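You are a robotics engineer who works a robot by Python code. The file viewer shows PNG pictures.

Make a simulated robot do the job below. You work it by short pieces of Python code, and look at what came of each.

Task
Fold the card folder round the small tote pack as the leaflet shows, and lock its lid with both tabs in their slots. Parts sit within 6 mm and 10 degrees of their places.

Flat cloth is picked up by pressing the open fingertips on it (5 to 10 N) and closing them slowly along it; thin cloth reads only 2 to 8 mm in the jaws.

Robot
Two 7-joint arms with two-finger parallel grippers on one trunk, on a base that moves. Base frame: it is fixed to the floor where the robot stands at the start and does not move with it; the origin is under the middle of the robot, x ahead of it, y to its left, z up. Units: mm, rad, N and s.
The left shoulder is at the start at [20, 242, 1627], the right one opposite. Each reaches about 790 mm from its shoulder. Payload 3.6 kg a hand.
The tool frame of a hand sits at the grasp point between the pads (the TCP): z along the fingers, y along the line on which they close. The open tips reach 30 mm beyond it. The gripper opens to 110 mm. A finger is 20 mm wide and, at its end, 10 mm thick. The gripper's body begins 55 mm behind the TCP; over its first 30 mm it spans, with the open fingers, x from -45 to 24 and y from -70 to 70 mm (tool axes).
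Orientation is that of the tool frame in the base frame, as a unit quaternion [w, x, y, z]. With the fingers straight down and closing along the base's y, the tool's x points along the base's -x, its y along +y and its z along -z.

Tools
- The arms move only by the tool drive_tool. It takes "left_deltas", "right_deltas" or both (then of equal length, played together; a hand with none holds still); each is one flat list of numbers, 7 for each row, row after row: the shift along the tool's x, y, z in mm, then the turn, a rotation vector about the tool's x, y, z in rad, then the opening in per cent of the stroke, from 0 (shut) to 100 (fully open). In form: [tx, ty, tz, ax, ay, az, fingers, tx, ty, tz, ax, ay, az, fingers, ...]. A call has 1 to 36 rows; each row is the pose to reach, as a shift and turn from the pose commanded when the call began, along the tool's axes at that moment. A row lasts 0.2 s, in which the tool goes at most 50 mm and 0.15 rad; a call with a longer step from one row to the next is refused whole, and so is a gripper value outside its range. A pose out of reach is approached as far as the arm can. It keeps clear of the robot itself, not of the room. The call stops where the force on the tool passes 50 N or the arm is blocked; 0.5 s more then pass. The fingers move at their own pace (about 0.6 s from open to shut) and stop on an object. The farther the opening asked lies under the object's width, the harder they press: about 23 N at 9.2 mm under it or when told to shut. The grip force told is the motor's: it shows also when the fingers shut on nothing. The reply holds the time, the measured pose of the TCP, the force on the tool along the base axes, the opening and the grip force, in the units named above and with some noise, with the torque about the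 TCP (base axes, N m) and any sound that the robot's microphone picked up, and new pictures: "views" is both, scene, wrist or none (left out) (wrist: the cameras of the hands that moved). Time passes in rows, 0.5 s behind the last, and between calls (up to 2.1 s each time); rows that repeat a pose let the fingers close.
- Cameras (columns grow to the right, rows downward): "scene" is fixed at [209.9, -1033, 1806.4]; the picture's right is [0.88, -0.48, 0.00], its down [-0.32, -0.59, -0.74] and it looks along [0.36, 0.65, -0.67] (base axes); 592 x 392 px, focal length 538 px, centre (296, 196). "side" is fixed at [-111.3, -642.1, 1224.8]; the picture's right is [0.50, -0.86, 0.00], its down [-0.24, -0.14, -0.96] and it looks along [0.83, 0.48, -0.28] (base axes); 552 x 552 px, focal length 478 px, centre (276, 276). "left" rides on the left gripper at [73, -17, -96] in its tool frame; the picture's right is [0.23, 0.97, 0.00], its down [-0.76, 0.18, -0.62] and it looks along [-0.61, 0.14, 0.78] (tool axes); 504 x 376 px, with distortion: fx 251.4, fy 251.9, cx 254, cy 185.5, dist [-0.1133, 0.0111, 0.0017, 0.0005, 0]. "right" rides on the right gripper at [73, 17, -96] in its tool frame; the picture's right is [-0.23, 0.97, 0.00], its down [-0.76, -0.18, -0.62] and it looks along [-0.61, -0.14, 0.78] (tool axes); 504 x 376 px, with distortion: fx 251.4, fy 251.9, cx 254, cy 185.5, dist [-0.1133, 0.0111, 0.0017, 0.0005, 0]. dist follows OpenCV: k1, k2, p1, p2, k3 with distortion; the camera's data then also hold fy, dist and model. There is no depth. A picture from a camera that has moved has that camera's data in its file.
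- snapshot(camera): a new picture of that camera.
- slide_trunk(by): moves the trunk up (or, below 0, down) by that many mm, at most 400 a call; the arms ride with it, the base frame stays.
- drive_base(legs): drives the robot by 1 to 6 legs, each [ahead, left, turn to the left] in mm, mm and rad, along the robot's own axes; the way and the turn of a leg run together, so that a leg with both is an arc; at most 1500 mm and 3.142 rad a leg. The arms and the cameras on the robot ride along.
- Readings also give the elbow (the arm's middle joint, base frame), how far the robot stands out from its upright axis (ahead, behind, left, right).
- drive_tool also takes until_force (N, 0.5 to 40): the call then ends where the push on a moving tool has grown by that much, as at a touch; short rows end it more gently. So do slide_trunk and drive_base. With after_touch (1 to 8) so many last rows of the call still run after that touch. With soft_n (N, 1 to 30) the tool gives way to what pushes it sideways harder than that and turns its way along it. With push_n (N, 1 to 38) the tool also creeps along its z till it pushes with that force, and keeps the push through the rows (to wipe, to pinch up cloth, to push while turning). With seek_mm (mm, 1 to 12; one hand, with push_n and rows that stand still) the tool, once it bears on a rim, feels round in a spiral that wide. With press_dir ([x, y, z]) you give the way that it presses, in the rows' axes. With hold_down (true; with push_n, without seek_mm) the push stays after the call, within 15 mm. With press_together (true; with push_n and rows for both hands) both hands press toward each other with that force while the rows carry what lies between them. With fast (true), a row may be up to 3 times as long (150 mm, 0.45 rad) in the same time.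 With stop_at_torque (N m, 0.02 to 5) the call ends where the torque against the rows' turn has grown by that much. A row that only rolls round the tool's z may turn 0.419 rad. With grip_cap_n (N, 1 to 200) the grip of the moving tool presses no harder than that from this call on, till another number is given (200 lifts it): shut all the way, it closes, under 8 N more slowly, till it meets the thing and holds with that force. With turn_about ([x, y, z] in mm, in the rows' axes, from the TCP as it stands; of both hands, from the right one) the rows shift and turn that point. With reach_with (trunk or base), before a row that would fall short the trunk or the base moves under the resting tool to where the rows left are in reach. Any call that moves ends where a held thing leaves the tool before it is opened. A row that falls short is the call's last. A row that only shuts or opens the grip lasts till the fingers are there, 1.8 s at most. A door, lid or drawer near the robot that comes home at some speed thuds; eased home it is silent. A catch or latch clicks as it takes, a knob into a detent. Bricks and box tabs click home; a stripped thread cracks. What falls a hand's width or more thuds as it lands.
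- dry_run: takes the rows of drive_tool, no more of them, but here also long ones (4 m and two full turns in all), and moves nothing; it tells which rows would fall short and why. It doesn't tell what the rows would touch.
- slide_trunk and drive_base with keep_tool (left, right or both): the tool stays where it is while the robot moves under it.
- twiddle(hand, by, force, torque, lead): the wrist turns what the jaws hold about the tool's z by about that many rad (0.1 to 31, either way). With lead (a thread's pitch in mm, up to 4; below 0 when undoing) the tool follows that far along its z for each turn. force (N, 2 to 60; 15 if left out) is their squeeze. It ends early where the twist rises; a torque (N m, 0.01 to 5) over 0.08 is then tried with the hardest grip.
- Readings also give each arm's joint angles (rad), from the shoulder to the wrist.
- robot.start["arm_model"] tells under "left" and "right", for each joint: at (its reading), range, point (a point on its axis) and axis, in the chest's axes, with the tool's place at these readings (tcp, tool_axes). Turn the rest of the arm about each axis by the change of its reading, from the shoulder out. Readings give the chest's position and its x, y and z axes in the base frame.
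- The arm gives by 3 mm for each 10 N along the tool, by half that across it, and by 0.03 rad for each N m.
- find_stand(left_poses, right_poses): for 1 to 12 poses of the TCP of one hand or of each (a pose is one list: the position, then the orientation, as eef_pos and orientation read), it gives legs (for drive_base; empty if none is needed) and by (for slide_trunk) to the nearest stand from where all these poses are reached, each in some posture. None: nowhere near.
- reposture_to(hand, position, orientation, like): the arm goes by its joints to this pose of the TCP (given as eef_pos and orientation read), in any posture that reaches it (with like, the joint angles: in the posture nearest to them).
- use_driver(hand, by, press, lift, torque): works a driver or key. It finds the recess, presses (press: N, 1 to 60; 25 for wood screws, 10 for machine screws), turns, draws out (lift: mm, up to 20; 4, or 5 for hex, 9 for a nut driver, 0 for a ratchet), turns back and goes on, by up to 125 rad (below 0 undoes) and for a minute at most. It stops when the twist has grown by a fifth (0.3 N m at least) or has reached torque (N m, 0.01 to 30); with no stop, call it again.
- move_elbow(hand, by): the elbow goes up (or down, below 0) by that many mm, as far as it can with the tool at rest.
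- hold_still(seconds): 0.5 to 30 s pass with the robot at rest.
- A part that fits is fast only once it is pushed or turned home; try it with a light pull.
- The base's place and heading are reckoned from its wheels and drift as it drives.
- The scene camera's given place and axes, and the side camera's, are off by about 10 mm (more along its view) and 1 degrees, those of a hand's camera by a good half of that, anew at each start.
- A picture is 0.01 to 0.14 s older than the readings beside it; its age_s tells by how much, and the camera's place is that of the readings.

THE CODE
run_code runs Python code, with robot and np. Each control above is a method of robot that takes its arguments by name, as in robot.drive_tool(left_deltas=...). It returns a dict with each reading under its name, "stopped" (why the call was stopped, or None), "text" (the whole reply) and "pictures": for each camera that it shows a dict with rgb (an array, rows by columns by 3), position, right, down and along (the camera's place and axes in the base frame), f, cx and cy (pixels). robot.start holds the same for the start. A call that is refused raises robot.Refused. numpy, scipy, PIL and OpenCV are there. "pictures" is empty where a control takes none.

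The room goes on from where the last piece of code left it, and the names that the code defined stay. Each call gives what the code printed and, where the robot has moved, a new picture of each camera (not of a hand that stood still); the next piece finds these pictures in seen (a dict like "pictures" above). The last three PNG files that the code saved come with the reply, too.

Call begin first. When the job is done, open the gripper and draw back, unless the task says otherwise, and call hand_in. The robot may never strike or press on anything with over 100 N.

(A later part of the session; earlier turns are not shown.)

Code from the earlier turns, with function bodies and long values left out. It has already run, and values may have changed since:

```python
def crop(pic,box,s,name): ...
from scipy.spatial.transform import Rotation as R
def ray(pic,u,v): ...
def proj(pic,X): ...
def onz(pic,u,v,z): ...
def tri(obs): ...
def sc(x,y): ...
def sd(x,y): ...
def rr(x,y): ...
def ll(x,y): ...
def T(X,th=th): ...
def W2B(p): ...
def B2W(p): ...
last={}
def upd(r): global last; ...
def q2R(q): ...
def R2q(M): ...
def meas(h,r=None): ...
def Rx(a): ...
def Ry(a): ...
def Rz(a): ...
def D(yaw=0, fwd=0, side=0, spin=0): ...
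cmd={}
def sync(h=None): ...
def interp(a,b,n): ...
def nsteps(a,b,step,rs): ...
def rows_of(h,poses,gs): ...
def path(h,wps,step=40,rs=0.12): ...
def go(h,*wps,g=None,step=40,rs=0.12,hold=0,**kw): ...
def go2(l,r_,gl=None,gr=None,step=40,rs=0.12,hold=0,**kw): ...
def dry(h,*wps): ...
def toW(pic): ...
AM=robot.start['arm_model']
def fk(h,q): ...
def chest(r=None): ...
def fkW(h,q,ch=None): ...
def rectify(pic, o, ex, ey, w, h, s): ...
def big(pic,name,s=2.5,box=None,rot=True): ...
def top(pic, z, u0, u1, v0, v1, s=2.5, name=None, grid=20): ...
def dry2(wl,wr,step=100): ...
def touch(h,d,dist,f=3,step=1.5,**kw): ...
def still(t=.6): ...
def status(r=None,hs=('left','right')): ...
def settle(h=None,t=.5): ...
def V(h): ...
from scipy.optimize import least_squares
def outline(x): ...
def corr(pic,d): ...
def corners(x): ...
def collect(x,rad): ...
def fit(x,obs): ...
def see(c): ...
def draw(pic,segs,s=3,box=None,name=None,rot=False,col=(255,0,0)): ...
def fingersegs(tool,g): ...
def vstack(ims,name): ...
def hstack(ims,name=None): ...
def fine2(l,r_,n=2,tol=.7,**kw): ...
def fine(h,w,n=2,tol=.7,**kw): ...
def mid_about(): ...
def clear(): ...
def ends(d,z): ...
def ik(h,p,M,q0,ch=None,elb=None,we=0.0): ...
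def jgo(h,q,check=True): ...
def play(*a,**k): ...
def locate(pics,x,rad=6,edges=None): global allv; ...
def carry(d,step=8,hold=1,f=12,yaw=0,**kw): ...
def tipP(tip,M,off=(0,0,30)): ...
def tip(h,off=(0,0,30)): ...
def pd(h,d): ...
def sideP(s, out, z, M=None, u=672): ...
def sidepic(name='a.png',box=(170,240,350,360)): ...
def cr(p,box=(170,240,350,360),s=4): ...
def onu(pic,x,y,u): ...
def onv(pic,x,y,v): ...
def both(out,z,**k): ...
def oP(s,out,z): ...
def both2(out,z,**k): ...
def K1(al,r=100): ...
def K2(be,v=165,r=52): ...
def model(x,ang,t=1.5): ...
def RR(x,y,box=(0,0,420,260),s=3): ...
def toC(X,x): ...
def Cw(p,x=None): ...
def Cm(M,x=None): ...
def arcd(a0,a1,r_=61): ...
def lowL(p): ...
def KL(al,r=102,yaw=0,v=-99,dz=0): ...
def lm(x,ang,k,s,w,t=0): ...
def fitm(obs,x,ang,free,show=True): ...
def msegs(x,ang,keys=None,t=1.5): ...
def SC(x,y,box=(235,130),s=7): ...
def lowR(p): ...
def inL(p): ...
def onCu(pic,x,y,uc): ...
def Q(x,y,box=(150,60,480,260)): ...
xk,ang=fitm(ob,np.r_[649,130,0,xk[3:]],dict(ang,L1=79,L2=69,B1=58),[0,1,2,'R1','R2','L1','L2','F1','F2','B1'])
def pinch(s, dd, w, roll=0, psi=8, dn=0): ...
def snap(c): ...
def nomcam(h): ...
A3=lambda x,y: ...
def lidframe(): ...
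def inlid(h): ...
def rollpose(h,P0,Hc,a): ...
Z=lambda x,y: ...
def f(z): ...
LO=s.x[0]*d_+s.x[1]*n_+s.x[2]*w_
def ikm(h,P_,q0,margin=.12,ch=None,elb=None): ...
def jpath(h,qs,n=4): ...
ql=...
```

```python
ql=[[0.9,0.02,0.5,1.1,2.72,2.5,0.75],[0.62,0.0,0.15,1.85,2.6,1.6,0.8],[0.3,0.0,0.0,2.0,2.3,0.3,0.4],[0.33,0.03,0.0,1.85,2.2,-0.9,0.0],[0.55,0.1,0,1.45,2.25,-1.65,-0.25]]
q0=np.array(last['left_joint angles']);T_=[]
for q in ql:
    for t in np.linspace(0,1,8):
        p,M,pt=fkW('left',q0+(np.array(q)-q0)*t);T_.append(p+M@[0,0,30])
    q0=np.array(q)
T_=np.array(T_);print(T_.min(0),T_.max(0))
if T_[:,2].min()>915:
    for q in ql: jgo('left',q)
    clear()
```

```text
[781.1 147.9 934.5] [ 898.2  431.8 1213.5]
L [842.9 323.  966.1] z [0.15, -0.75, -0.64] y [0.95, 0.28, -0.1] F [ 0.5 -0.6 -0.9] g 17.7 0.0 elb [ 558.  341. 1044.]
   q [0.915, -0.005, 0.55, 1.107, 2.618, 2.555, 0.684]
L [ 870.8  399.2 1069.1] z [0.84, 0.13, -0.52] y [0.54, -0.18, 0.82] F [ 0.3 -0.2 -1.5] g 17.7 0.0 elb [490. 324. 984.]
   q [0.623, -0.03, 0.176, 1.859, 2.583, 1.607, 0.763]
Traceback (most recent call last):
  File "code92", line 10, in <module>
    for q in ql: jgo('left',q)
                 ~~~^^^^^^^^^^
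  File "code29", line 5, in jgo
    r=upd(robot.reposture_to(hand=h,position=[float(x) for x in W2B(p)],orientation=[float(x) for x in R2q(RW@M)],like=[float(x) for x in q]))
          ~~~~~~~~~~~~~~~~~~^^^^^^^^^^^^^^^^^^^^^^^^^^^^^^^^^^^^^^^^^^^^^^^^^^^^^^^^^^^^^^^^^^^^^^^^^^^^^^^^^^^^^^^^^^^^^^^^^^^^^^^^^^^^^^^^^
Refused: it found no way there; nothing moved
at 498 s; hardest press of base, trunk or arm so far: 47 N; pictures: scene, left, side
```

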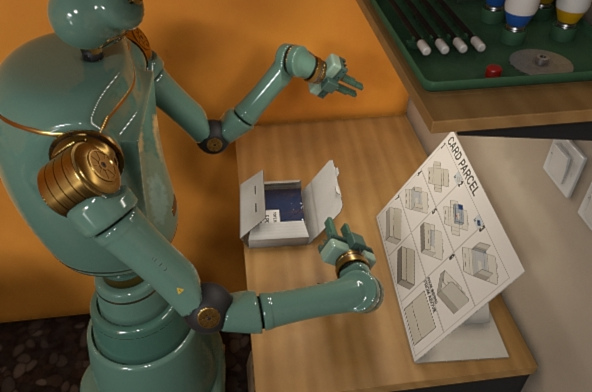

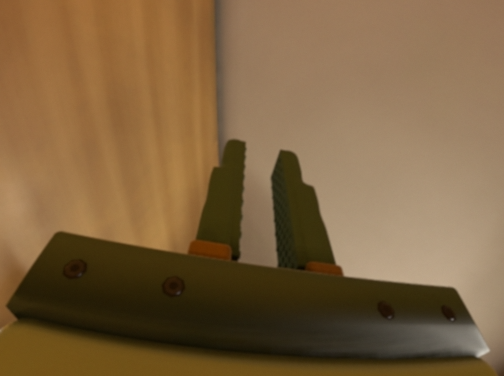

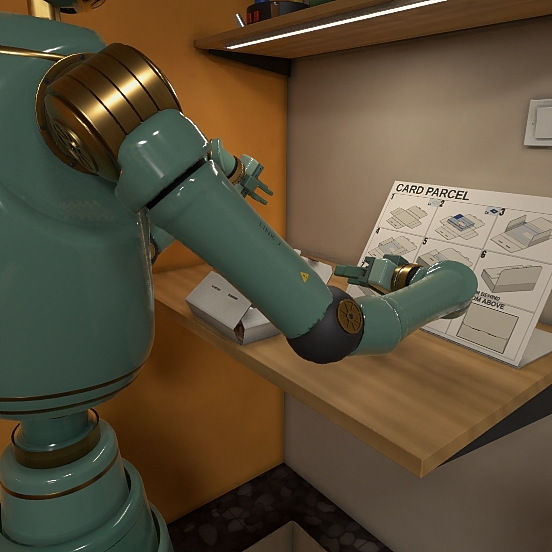

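```python
ql=[[0.42,0.0,0.05,1.85,2.4,0.75,0.6],[0.42,0.02,0.0,1.75,2.25,-0.75,0.1],[0.55,0.1,0,1.45,2.25,-1.65,-0.25]]
jpath('left',ql,2)
for q in ql:
    try: jgo('left',q)
    except robot.Refused as e: print('refused',q,e);break
clear()
```

```text
tip [ 900.  433. 1069.] cam [ 773.  463. 1149.] wrist [ 702.  359. 1131.] elb [465. 327. 968.]
  tip [ 897.  420. 1096.] cam [ 762.  419. 1167.] wrist [ 691.  343. 1092.] elb [437. 330. 954.]

  tip [ 886.  342. 1194.] cam [ 735.  315. 1200.] wrist [ 698.  338. 1079.] elb [437. 333. 954.]
  tip [ 829.  213. 1202.] cam [ 693.  225. 1133.] wrist [ 704.  333. 1066.] elb [437. 335. 954.]

  tip [ 813.  166. 1147.] cam [ 701.  223. 1060.] wrist [ 731.  347. 1052.] elb [455. 347. 964.]
  tip [ 789.  149. 1071.] cam [715. 254. 988.] wrist [ 755.  364. 1040.] elb [473. 360. 974.]

L [ 877.7  395.3 1114.5] z [0.92, 0.38, -0.04] y [0.35, -0.81, 0.48] F [-0.2  0.1  0.6] g 17.7 0.1 elb [ 486.  502. 1047.]
STOPPED stopped (left hand): the arm was blocked (forearm on something outside); th
   q [0.752, 0.661, -0.714, 1.859, 2.262, 1.431, 1.309]
L [ 880.1  384.3 1132.5] z [0.93, 0.36, 0.07] y [0.31, -0.87, 0.38] F [ 0.5 -0.1  0.3] g 17.7 0.0 elb [ 491.  505. 1056.]
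STOPPED stopped (left hand): the arm was blocked (forearm on something outside); th
   q [0.785, 0.674, -0.766, 1.85, 2.182, 1.395, 1.283]
L [ 787.2  176.2 1066.7] z [0.16, -0.98, 0.14] y [0.87, 0.07, -0.49] F [-0.5 -0.4  0.7] g 17.7 0.1 elb [474. 369. 976.]
   q [0.557, 0.134, -0.045, 1.447, 2.271, -1.602, -0.279]
left elbow rel [ 181.  282. -267.] dist 335 | right elbow rel [ 201. -346. -231.] dist 400 | base [254.  91.] wall gap 142
at 505 s; hardest press of base, trunk or arm so far: 47 N; pictures: scene, left, side
```

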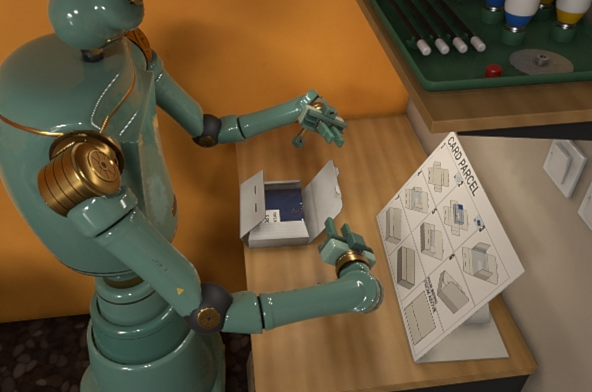

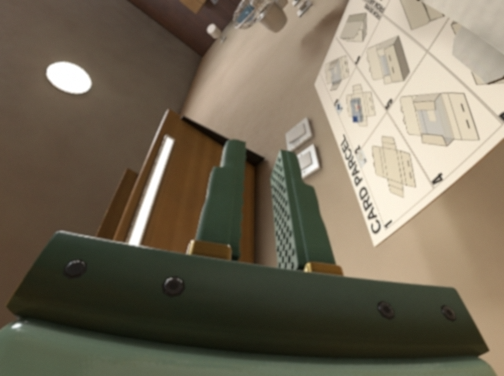

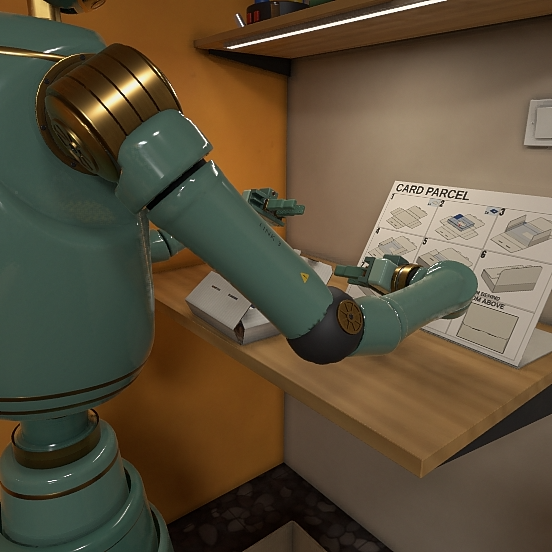

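```python
import inspect
print(status())
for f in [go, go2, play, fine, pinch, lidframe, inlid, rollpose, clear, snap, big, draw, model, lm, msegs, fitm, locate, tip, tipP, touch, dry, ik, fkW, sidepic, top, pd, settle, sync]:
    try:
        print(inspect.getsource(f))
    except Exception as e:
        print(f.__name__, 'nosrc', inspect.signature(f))
print(xk, ang, LO)
```

```text
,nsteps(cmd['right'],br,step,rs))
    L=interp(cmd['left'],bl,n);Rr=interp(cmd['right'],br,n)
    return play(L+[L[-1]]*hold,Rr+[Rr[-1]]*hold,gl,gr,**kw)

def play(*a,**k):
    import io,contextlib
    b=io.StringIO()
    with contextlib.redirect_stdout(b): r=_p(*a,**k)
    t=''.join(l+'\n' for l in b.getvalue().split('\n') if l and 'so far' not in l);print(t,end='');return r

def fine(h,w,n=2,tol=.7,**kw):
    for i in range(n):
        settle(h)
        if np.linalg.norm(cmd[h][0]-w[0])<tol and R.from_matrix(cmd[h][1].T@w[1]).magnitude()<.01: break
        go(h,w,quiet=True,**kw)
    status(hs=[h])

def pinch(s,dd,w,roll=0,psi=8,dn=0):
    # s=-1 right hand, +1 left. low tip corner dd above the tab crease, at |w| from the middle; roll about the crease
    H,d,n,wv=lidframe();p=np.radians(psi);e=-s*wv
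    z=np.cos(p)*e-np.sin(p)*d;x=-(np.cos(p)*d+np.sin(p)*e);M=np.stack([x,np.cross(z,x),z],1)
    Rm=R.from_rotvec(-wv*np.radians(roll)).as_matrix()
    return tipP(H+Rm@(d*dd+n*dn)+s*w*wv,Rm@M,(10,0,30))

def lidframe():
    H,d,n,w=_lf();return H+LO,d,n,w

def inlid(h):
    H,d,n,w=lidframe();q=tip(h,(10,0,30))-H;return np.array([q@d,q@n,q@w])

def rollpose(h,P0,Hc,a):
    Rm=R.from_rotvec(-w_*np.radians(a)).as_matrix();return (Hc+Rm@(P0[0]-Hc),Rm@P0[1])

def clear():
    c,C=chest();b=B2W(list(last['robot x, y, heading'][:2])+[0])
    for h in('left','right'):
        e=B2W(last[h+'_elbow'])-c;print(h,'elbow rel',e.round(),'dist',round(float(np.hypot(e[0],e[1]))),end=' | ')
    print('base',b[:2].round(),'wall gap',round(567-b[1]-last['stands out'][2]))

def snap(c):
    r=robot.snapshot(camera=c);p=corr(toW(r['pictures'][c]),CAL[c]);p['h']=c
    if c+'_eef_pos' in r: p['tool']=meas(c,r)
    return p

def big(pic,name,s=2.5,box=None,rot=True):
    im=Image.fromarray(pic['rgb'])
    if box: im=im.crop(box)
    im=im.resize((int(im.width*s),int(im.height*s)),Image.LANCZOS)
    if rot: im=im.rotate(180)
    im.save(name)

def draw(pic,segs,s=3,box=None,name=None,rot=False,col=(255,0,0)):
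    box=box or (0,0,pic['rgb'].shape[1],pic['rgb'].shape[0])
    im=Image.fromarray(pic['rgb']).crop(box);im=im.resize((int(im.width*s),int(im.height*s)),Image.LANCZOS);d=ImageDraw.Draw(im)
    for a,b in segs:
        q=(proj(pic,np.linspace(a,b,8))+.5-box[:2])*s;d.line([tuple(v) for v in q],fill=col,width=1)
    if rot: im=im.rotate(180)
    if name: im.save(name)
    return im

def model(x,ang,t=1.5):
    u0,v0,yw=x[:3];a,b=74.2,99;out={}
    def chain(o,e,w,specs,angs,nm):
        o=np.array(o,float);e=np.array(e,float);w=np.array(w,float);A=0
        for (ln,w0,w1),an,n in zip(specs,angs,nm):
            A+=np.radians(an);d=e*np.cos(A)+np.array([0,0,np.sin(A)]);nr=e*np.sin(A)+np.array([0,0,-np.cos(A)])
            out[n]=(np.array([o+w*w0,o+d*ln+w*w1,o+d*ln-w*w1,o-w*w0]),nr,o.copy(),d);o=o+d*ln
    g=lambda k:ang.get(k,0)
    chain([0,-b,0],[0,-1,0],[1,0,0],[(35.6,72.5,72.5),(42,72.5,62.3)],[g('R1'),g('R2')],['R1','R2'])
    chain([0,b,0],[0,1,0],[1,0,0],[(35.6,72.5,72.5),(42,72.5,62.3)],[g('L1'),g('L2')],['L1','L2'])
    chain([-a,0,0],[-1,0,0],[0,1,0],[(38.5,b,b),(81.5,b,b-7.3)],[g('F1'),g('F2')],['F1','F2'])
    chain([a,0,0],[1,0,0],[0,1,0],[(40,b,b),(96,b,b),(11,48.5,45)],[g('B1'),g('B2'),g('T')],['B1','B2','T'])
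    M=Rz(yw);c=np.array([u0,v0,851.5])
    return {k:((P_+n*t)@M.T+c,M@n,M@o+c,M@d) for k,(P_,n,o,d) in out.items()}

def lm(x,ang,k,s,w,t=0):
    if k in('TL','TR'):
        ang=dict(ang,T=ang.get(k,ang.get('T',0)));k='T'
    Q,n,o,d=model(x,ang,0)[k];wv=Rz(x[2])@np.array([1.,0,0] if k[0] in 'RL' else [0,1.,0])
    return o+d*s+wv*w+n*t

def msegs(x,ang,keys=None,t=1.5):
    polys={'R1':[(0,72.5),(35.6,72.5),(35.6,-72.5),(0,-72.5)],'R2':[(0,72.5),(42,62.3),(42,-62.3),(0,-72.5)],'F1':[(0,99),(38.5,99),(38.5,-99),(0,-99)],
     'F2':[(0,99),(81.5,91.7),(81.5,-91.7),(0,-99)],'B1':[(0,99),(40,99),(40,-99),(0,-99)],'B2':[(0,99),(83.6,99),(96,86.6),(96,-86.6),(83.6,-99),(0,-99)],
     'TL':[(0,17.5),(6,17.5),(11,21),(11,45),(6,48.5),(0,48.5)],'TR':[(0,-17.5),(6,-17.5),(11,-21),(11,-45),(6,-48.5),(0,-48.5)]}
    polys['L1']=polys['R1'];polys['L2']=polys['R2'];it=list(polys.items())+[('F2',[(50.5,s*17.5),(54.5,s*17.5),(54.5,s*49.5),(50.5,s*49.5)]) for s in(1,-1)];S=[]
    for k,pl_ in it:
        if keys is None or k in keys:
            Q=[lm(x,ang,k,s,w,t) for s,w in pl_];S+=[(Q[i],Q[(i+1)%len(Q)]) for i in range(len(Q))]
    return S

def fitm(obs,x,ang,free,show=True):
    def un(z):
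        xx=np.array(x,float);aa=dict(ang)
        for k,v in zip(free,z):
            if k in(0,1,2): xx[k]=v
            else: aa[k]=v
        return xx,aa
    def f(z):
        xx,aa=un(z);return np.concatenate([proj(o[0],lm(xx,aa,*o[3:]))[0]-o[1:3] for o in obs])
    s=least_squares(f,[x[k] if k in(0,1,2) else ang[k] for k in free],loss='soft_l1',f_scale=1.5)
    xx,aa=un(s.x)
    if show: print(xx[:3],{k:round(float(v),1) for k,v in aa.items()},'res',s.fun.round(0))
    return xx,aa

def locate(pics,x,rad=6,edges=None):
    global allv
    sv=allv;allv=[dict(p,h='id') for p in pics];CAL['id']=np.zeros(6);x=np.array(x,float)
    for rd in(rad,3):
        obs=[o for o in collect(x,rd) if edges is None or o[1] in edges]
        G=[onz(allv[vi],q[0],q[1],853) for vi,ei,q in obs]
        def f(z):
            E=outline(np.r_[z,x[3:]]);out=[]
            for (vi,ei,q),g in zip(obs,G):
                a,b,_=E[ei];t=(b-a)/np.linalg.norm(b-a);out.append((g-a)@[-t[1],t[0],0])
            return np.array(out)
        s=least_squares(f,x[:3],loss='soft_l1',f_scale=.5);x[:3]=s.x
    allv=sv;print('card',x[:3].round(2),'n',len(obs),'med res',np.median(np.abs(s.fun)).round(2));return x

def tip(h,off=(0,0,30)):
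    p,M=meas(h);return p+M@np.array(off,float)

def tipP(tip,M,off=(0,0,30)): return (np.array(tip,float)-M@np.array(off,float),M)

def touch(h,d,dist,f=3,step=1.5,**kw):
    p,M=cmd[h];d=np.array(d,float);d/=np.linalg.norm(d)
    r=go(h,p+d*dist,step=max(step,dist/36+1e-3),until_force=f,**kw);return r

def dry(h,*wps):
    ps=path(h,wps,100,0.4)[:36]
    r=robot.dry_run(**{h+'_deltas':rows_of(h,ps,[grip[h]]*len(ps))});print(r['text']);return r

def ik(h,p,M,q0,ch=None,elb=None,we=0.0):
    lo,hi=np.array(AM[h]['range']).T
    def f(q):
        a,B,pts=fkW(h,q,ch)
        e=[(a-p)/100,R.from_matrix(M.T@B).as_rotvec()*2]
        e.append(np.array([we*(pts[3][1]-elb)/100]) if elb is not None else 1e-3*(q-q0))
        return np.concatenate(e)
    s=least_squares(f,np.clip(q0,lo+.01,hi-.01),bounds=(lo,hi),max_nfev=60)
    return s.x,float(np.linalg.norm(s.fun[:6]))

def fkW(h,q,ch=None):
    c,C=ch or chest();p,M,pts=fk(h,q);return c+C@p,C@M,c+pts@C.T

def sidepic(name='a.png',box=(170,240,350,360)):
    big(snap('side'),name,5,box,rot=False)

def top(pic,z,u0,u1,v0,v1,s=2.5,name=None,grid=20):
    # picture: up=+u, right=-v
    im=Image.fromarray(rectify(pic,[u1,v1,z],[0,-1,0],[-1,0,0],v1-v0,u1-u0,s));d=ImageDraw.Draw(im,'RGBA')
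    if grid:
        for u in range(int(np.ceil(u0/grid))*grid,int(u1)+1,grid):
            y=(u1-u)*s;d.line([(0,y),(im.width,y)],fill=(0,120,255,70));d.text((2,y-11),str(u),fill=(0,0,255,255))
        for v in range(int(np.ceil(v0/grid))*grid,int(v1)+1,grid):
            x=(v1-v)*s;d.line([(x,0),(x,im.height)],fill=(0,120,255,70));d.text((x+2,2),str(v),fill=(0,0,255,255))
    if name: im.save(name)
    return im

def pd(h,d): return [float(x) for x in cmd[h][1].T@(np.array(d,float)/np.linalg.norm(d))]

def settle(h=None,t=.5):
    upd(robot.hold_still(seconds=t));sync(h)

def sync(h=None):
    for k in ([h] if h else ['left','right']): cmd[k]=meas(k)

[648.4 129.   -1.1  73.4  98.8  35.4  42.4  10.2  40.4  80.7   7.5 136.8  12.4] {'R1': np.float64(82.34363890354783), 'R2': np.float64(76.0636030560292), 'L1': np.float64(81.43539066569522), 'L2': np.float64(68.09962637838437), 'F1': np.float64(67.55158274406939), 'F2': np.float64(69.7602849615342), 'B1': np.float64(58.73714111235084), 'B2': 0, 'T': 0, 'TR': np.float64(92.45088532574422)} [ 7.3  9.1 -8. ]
at 505 s; hardest press of base, trunk or arm so far: 47 N; pictures: none, as the robot has not moved
```

```python
status(); clear()
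pl=snap('left');pr=snap('right')
big(pl,'a.png',2);big(pr,'b.png',2);big(snap('scene'),'c.png',2,rot=False)
```

```text
L [ 787.2  176.2 1066.7] z [0.16, -0.98, 0.14] y [0.87, 0.07, -0.49] F [-0.5 -0.4  0.7] g 17.7 0.1 elb [474. 369. 976.]
R [773.1 -44.7 966.5] z [-0.05, 0.99, -0.12] y [-0.85, 0.01, 0.52] F [0.1 0.1 0.1] g 33.1 0.0 elb [ 493. -259. 1011.]
left elbow rel [ 181.  282. -267.] dist 335 | right elbow rel [ 201. -346. -231.] dist 400 | base [254.  91.] wall gap 142
at 505 s; hardest press of base, trunk or arm so far: 47 N; pictures: a.png, b.png, c.png
```

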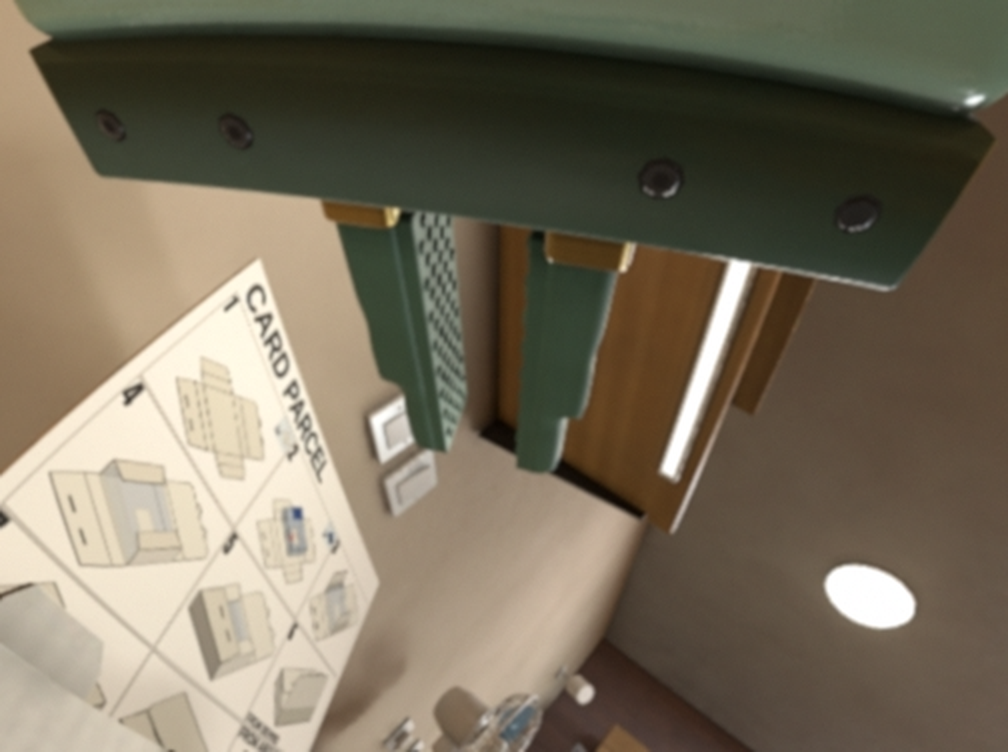

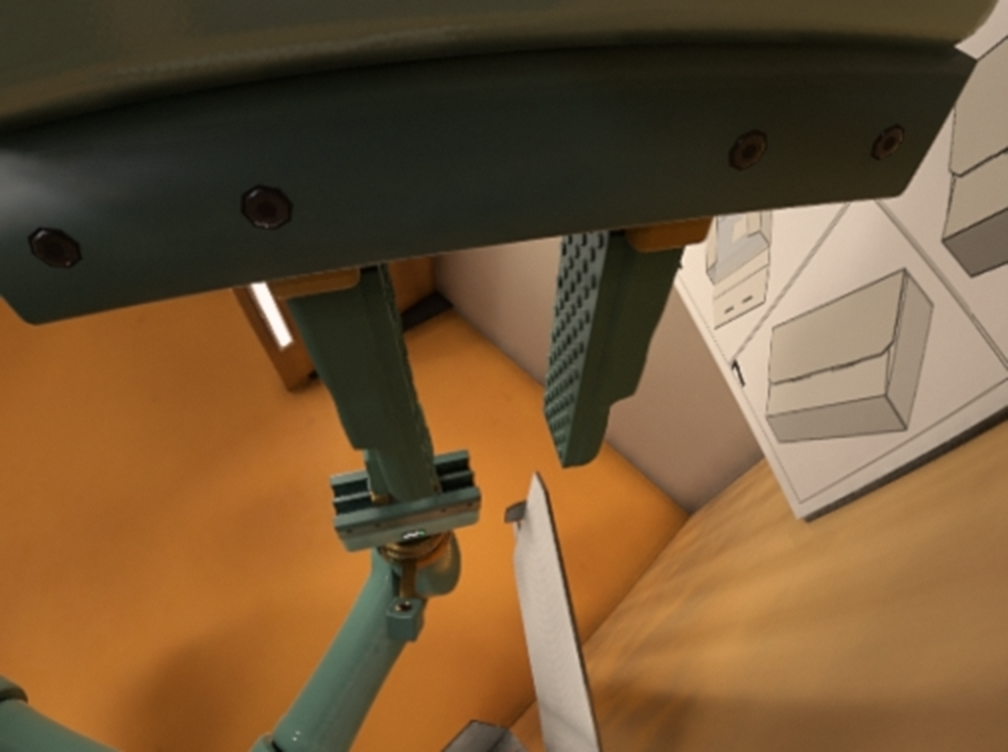

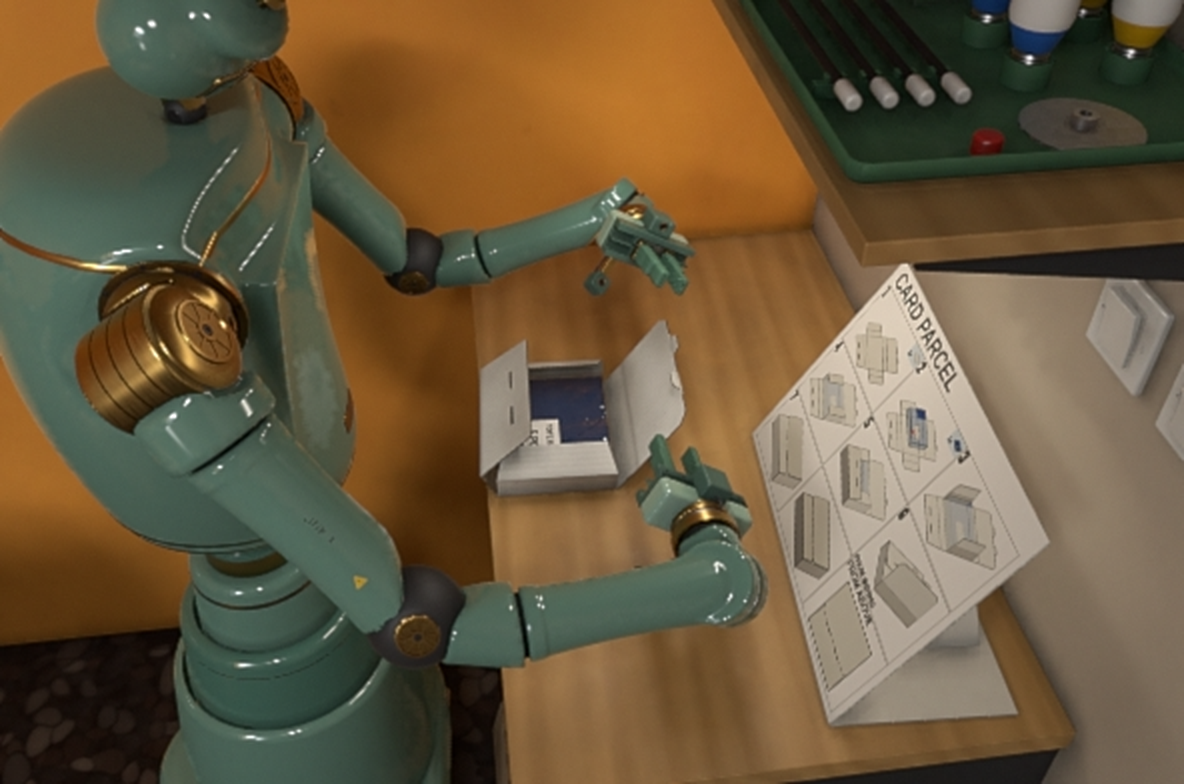

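```python
print(lidframe())
P=pinch(1,40,24);print(P[0].round(1),P[1].round(2)); print(cmd['left'][0].round(1),cmd['left'][1].round(2))
dry('left',P,pinch(1,20,24),pinch(1,4.5,21),pinch(1,4.5,21,56),pinch(1,4.5,21,114))
print(last['left_joints'] if 'left_joints' in last else [k for k in last])
```

```text
(array([800.4, 135.3, 959.7]), array([ 0.5, -0. ,  0.9]), array([ 0.9, -0. , -0.5]), array([0., 1., 0.]))
[ 829.4  187.  1006. ] [[-0.5  0.8 -0.1]
 [ 0.1 -0.  -1. ]
 [-0.8 -0.5 -0.1]]
[ 787.2  176.2 1066.7] [[-0.5  0.9  0.2]
 [-0.2  0.1 -1. ]
 [-0.9 -0.5  0.1]]
every row is in reach
['stopped', 'text', 't', 'left_eef_pos', 'left_orientation', 'left_wrist_force', 'left_wrist_torque', 'left_grip_width', 'left_finger_force', 'left_joint angles', 'left_elbow', 'right_eef_pos', 'right_orientation', 'right_wrist_force', 'right_wrist_torque', 'right_grip_width', 'right_finger_force', 'right_joint angles', 'right_elbow', 'the left forearm leant on something, up to 28 N', 'trunk travel left (down, up)', 'robot x, y, heading', 'stands out', 'chest position', 'chest axes', 'hardest press of base, trunk or arm so far', 'stops so far', 'pictures']
at 505 s; hardest press of base, trunk or arm so far: 47 N; pictures: scene, side
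```

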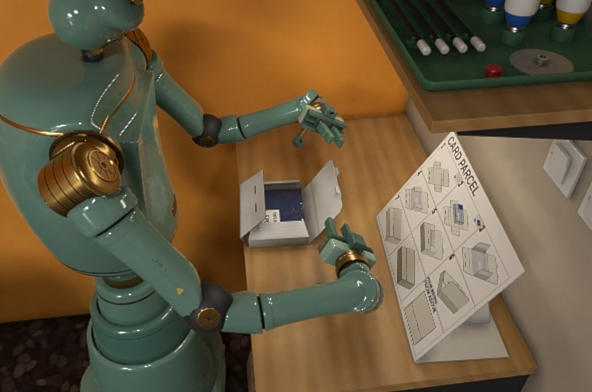

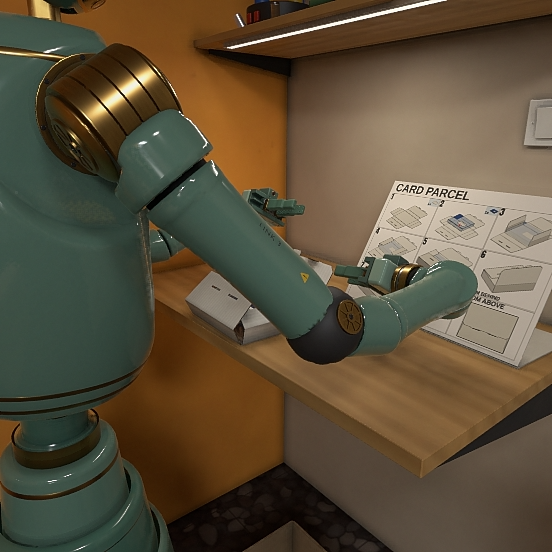

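```python
go('left',pinch(1,60,24),g=16,step=15,rs=.06);clear()
go('left',pinch(1,22,24),g=16,step=10,rs=.06);clear()
fine('left',pinch(1,22,24))
pl=snap('left');pr=snap('right')
def over(pic,keys=('B2','TL','TR','B1'),s=3,box=None,name='a.png',rot=True):
    S=[(a+LO,b+LO) for a,b in msegs(xk,ang,keys,t=0)]
    return draw(pic,S,s,box,name,rot)
over(pl,s=2.5);big(pl,'b.png',2.5);print(inlid('left'))
```

```text
L [ 840.9  186.3 1023.3] z [-0.09, -0.99, -0.11] y [0.85, -0.02, -0.52] F [0.3 0.9 0.3] g 17.7 0.0 elb [ 569.  376. 1066.]
left elbow rel [ 277.  289. -176.] dist 400 | right elbow rel [ 201. -346. -231.] dist 400 | base [254.  91.] wall gap 127
L [819.  186.8 991. ] z [-0.09, -0.99, -0.12] y [0.85, -0.02, -0.52] F [ 0.  -0.1  0.4] g 17.7 0.1 elb [ 549.  376. 1041.]
left elbow rel [ 256.  289. -202.] dist 386 | right elbow rel [ 201. -346. -231.] dist 400 | base [254.  91.] wall gap 123
L [821.8 187.8 990.1] z [-0.09, -0.99, -0.12] y [0.85, -0.02, -0.52] F [-0.5  0.3  0.5] g 17.7 0.1 elb [ 550.  377. 1041.]
[22.5  1.7 24.6]
at 510 s; hardest press of base, trunk or arm so far: 47 N; pictures: scene, left, side, a.png, b.png
```

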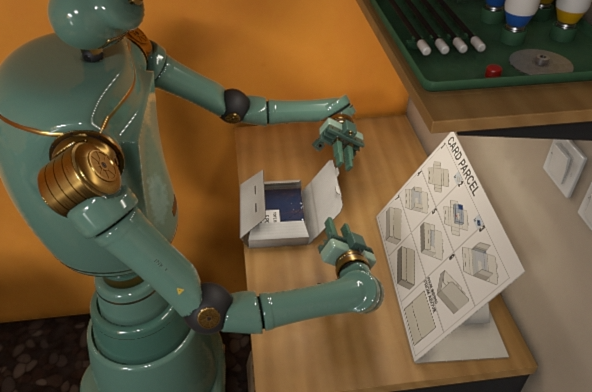

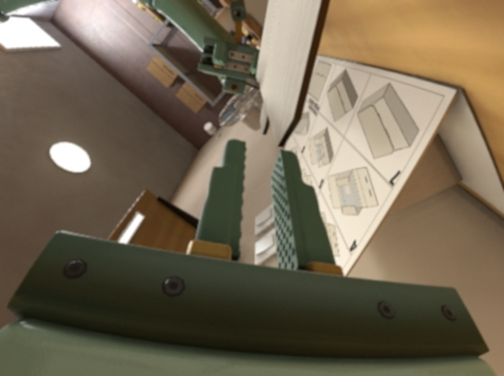

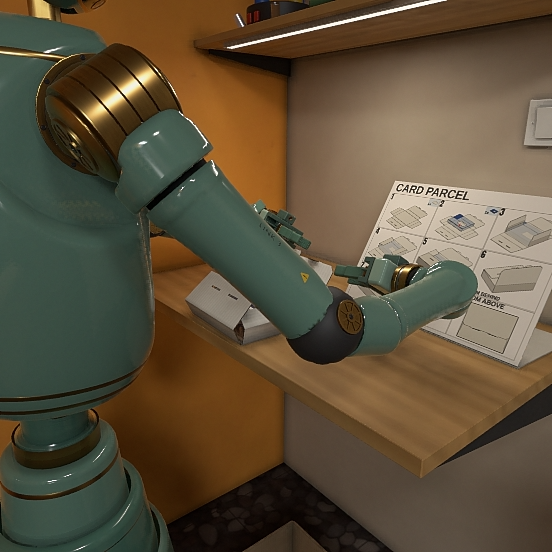

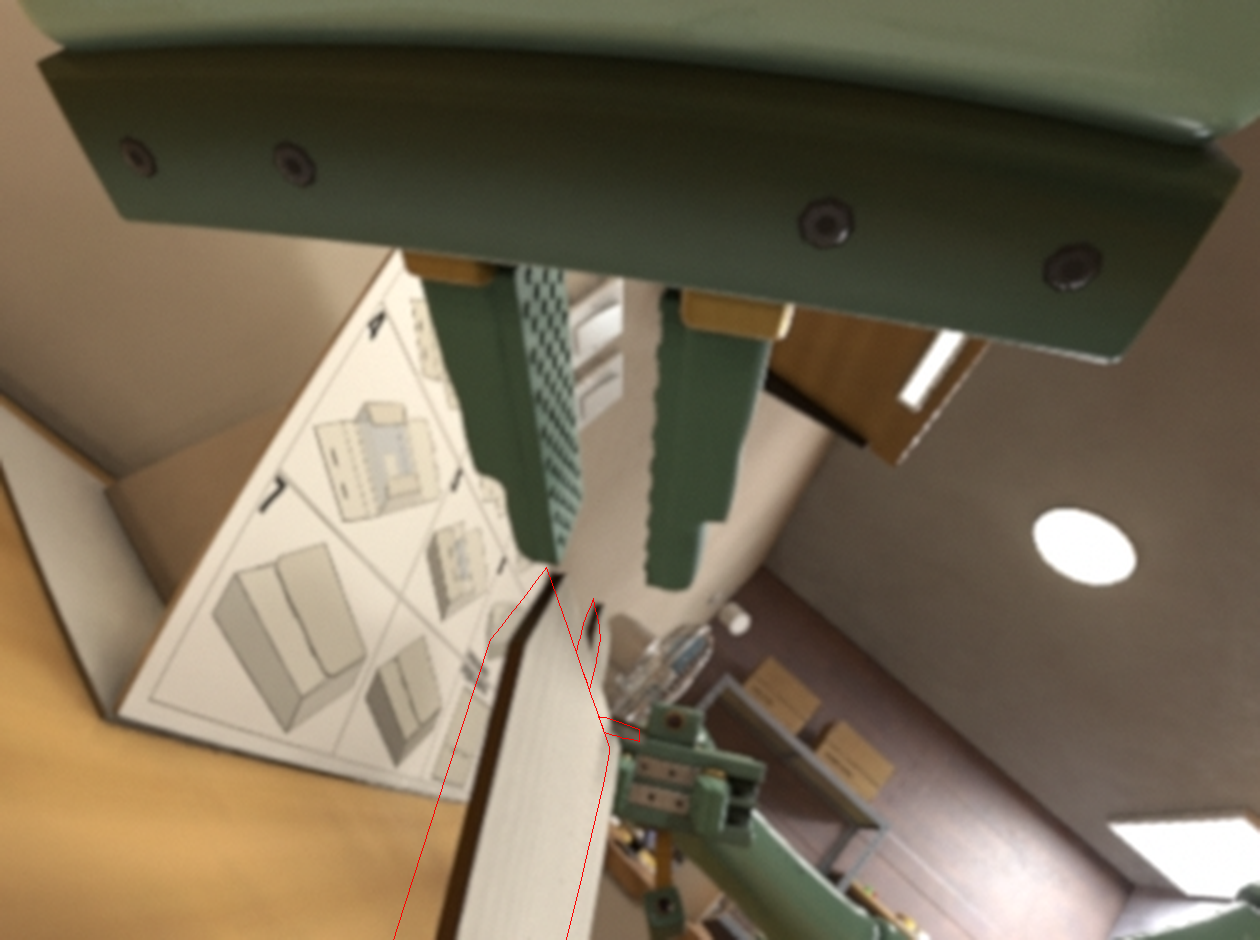

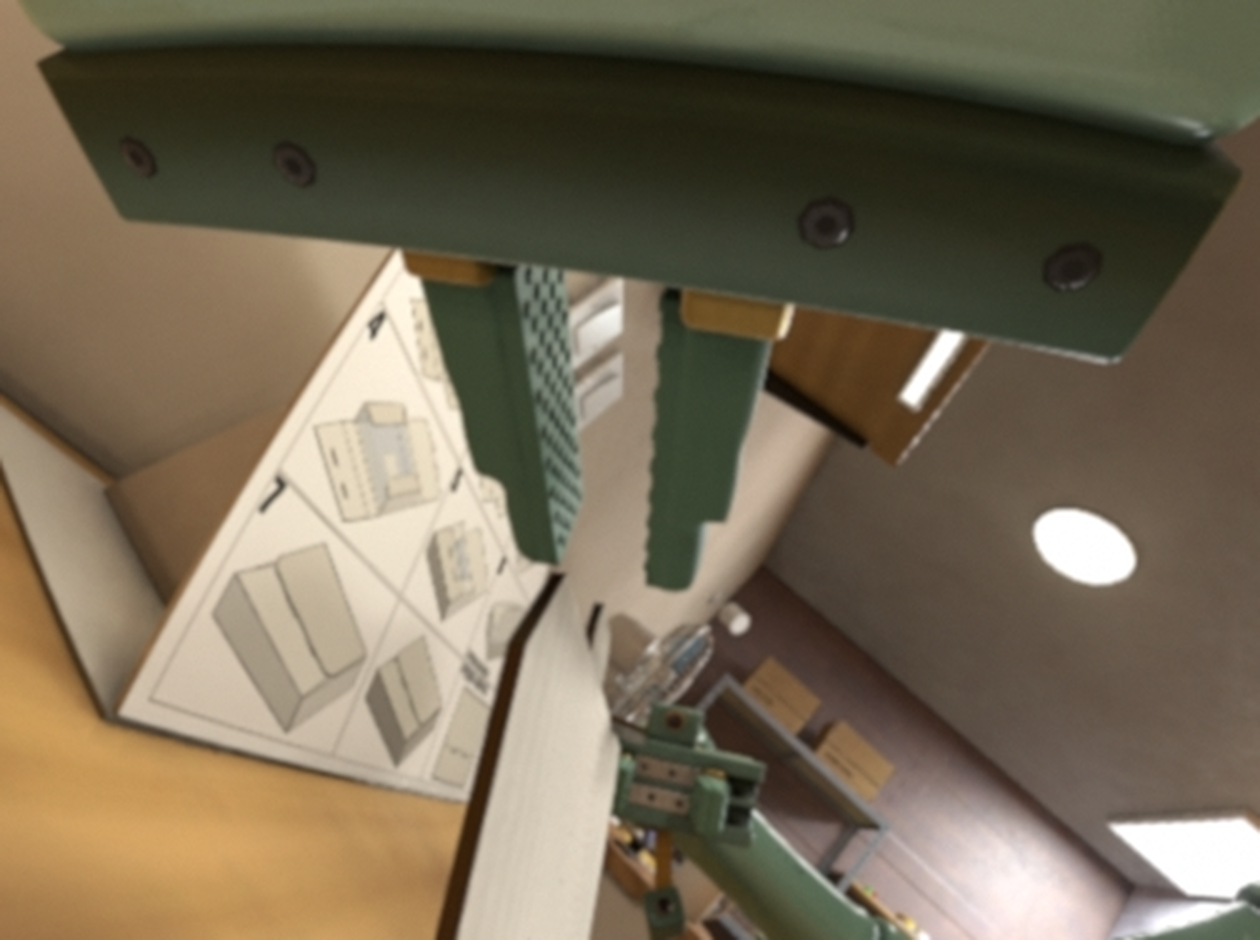

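```python
bl=(220,40,340,170);big(pl,'a.png',8,bl)
br=(190,0,310,160);big(pr,'b.png',7,br)
```

```text
at 510 s; hardest press of base, trunk or arm so far: 47 N; pictures: a.png, b.png
```

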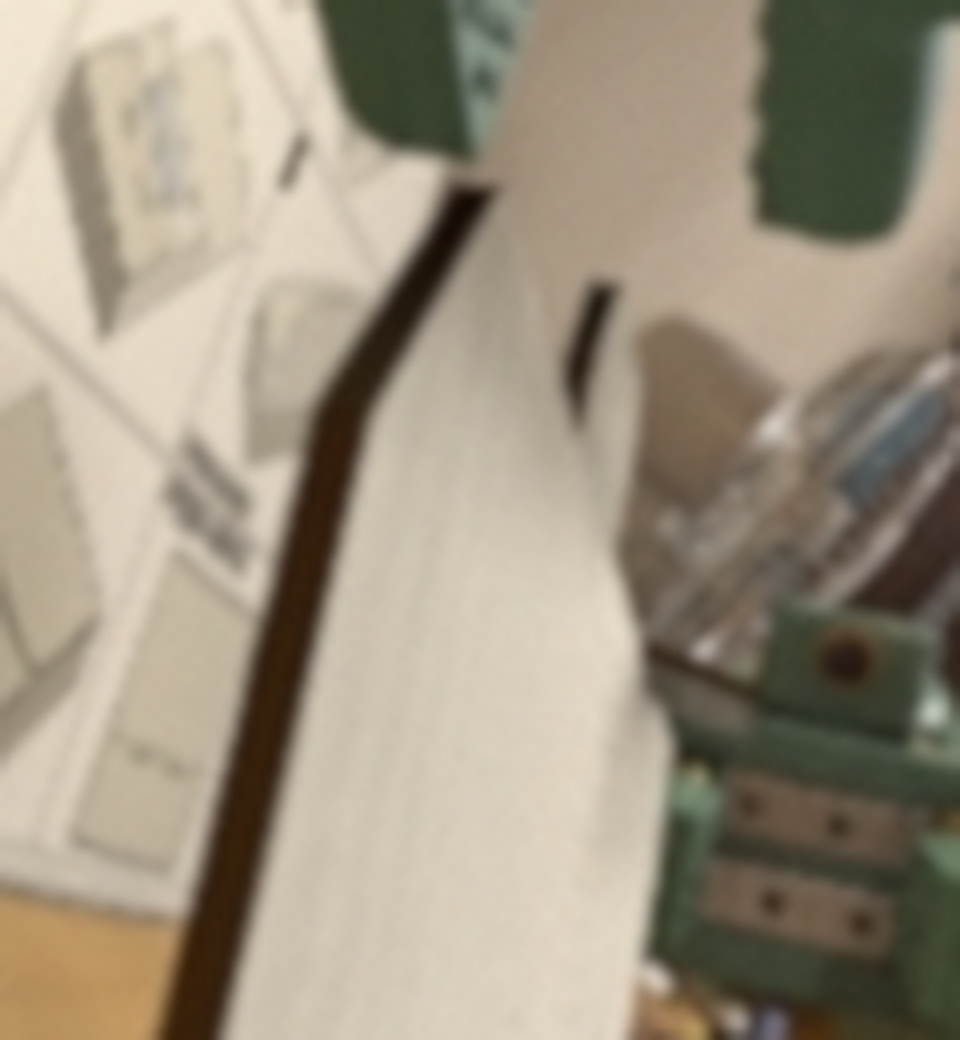

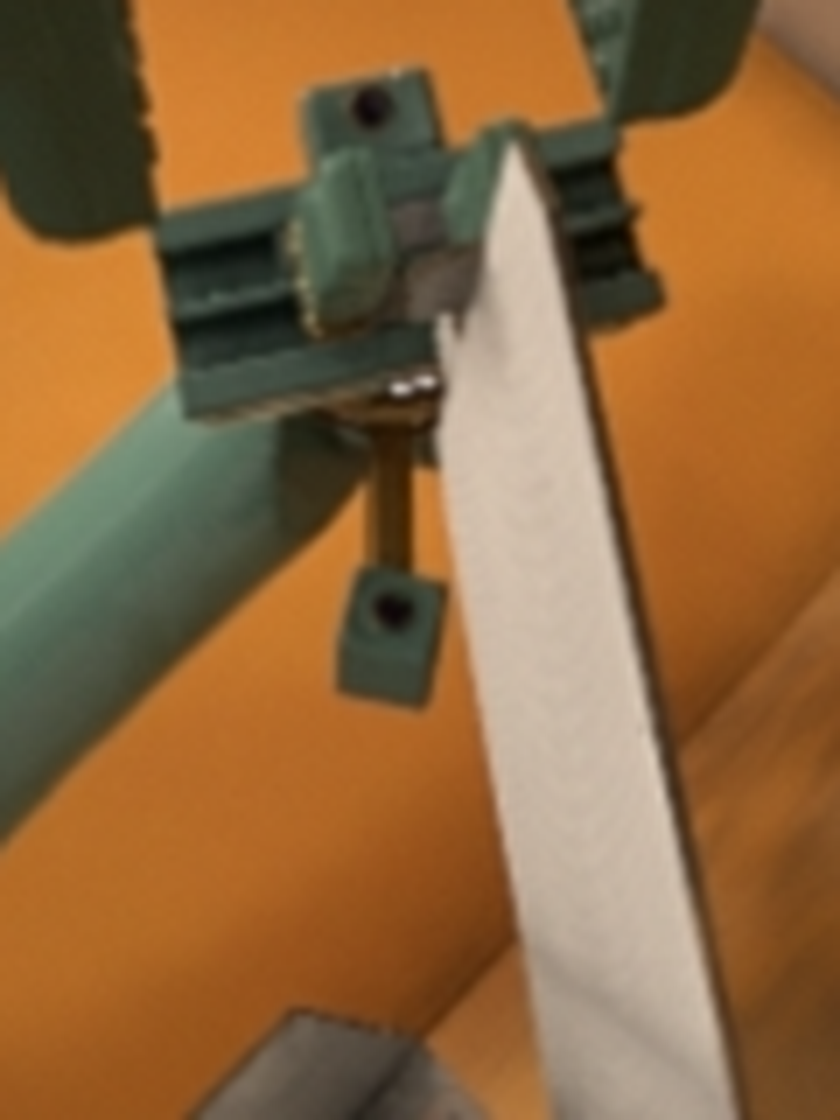

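```python
oL=[(pl,*RR(475,188,bl,8),'B2',96,86.6),(pl,*RR(345,405,bl,8),'B2',83.6,99),(pl,*RR(606,287,bl,8),'TL',11,45),(pl,*RR(576,375,bl,8),'TL',6,48.5),(pl,*RR(755,690,bl,8),'TR',11,-21)]
oR=[(pr,*RR(522,140,br,7),'B2',96,-86.6),(pr,*RR(447,318,br,7),'TL',11,21)]
def fitLO(obs):
    f=lambda z:np.concatenate([proj(o[0],lm(xk,ang,*o[3:])+z)[0]-o[1:3] for o in obs])
    s=least_squares(f,LO);H,d,n,w=lidframe();print('LO',s.x.round(1),'change d,n,w',np.array([(s.x-LO)@a for a in(d,n,w)]).round(1),'res',s.fun.round(1));return s.x
LOl=fitLO(oL);LOb=fitLO(oL+oR)
x2,a2=fitm(oL+oR,xk,ang,[0,1,2,'B1'])
```

```text
LO [ 7.4  2.7 -6.5] change d,n,w [ 1.4 -0.6 -6.4] res [-1.2 -1.5  1.4 -1.4 -0.5  0.4 -1.2  3.7  1.4  1. ]
LO [ 6.3  6.4 -7. ] change d,n,w [ 0.4 -1.4 -2.7] res [-1.3 -0.7  2.4 -2.1 -1.1  0.5 -1.7  3.7  0.6 -0.   0.4  0.2  0.1  2.7]
[644.  136.5  -2. ] {'R1': 82.3, 'R2': 76.1, 'L1': 81.4, 'L2': 68.1, 'F1': 67.6, 'F2': 69.8, 'B1': 53.5, 'B2': 0.0, 'T': 0.0, 'TR': 92.5} res [ 0. -0. -0. -1.  1.  0. -0.  3. -0.  0.  2. -1. -1.  3.]
at 510 s; hardest press of base, trunk or arm so far: 47 N; pictures: none, as the robot has not moved
```

```python
xk,ang=x2,a2;LO=np.zeros(3);print(lidframe(),inlid('left'))
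go('left',pinch(1,14,21),step=3,rs=.03,until_force=3);fine('left',pinch(1,14,21))
go('left',pinch(1,4.5,21),step=2,until_force=3);fine('left',pinch(1,4.5,21),until_force=3);print(inlid('left'))
pl=snap('left');bl=(200,60,330,200);over(pl,s=7,box=bl);big(pl,'b.png',7,bl)
```

```text
(array([798.9, 131.1, 960.9]), array([ 0.6, -0. ,  0.8]), array([ 0.8, -0. , -0.6]), array([0., 1., 0.])) [22.2  1.  29. ]
L [819.4 180.4 982.3] z [-0.12, -0.99, -0.11] y [0.81, -0.03, -0.59] F [-0.6  0.2 -0.4] g 17.7 0.0 elb [ 557.  371. 1047.]
L [816.2 179.4 983.1] z [-0.11, -0.99, -0.11] y [0.8, -0.03, -0.6] F [ 0.1  0.5 -0.2] g 17.7 0.0 elb [ 550.  378. 1042.]
L [811.  180.3 976.3] z [-0.12, -0.99, -0.11] y [0.8, -0.03, -0.6] F [-0.2  0.5 -0.1] g 17.7 0.1 elb [ 544.  377. 1035.]
L [812.1 178.7 975.6] z [-0.12, -0.99, -0.11] y [0.81, -0.03, -0.59] F [-0.5 -0.1 -0.1] g 17.7 0.1 elb [ 550.  371. 1038.]
[ 4.6  0.4 19.7]
at 518 s; hardest press of base, trunk or arm so far: 47 N; pictures: scene, left, side, a.png, b.png
```

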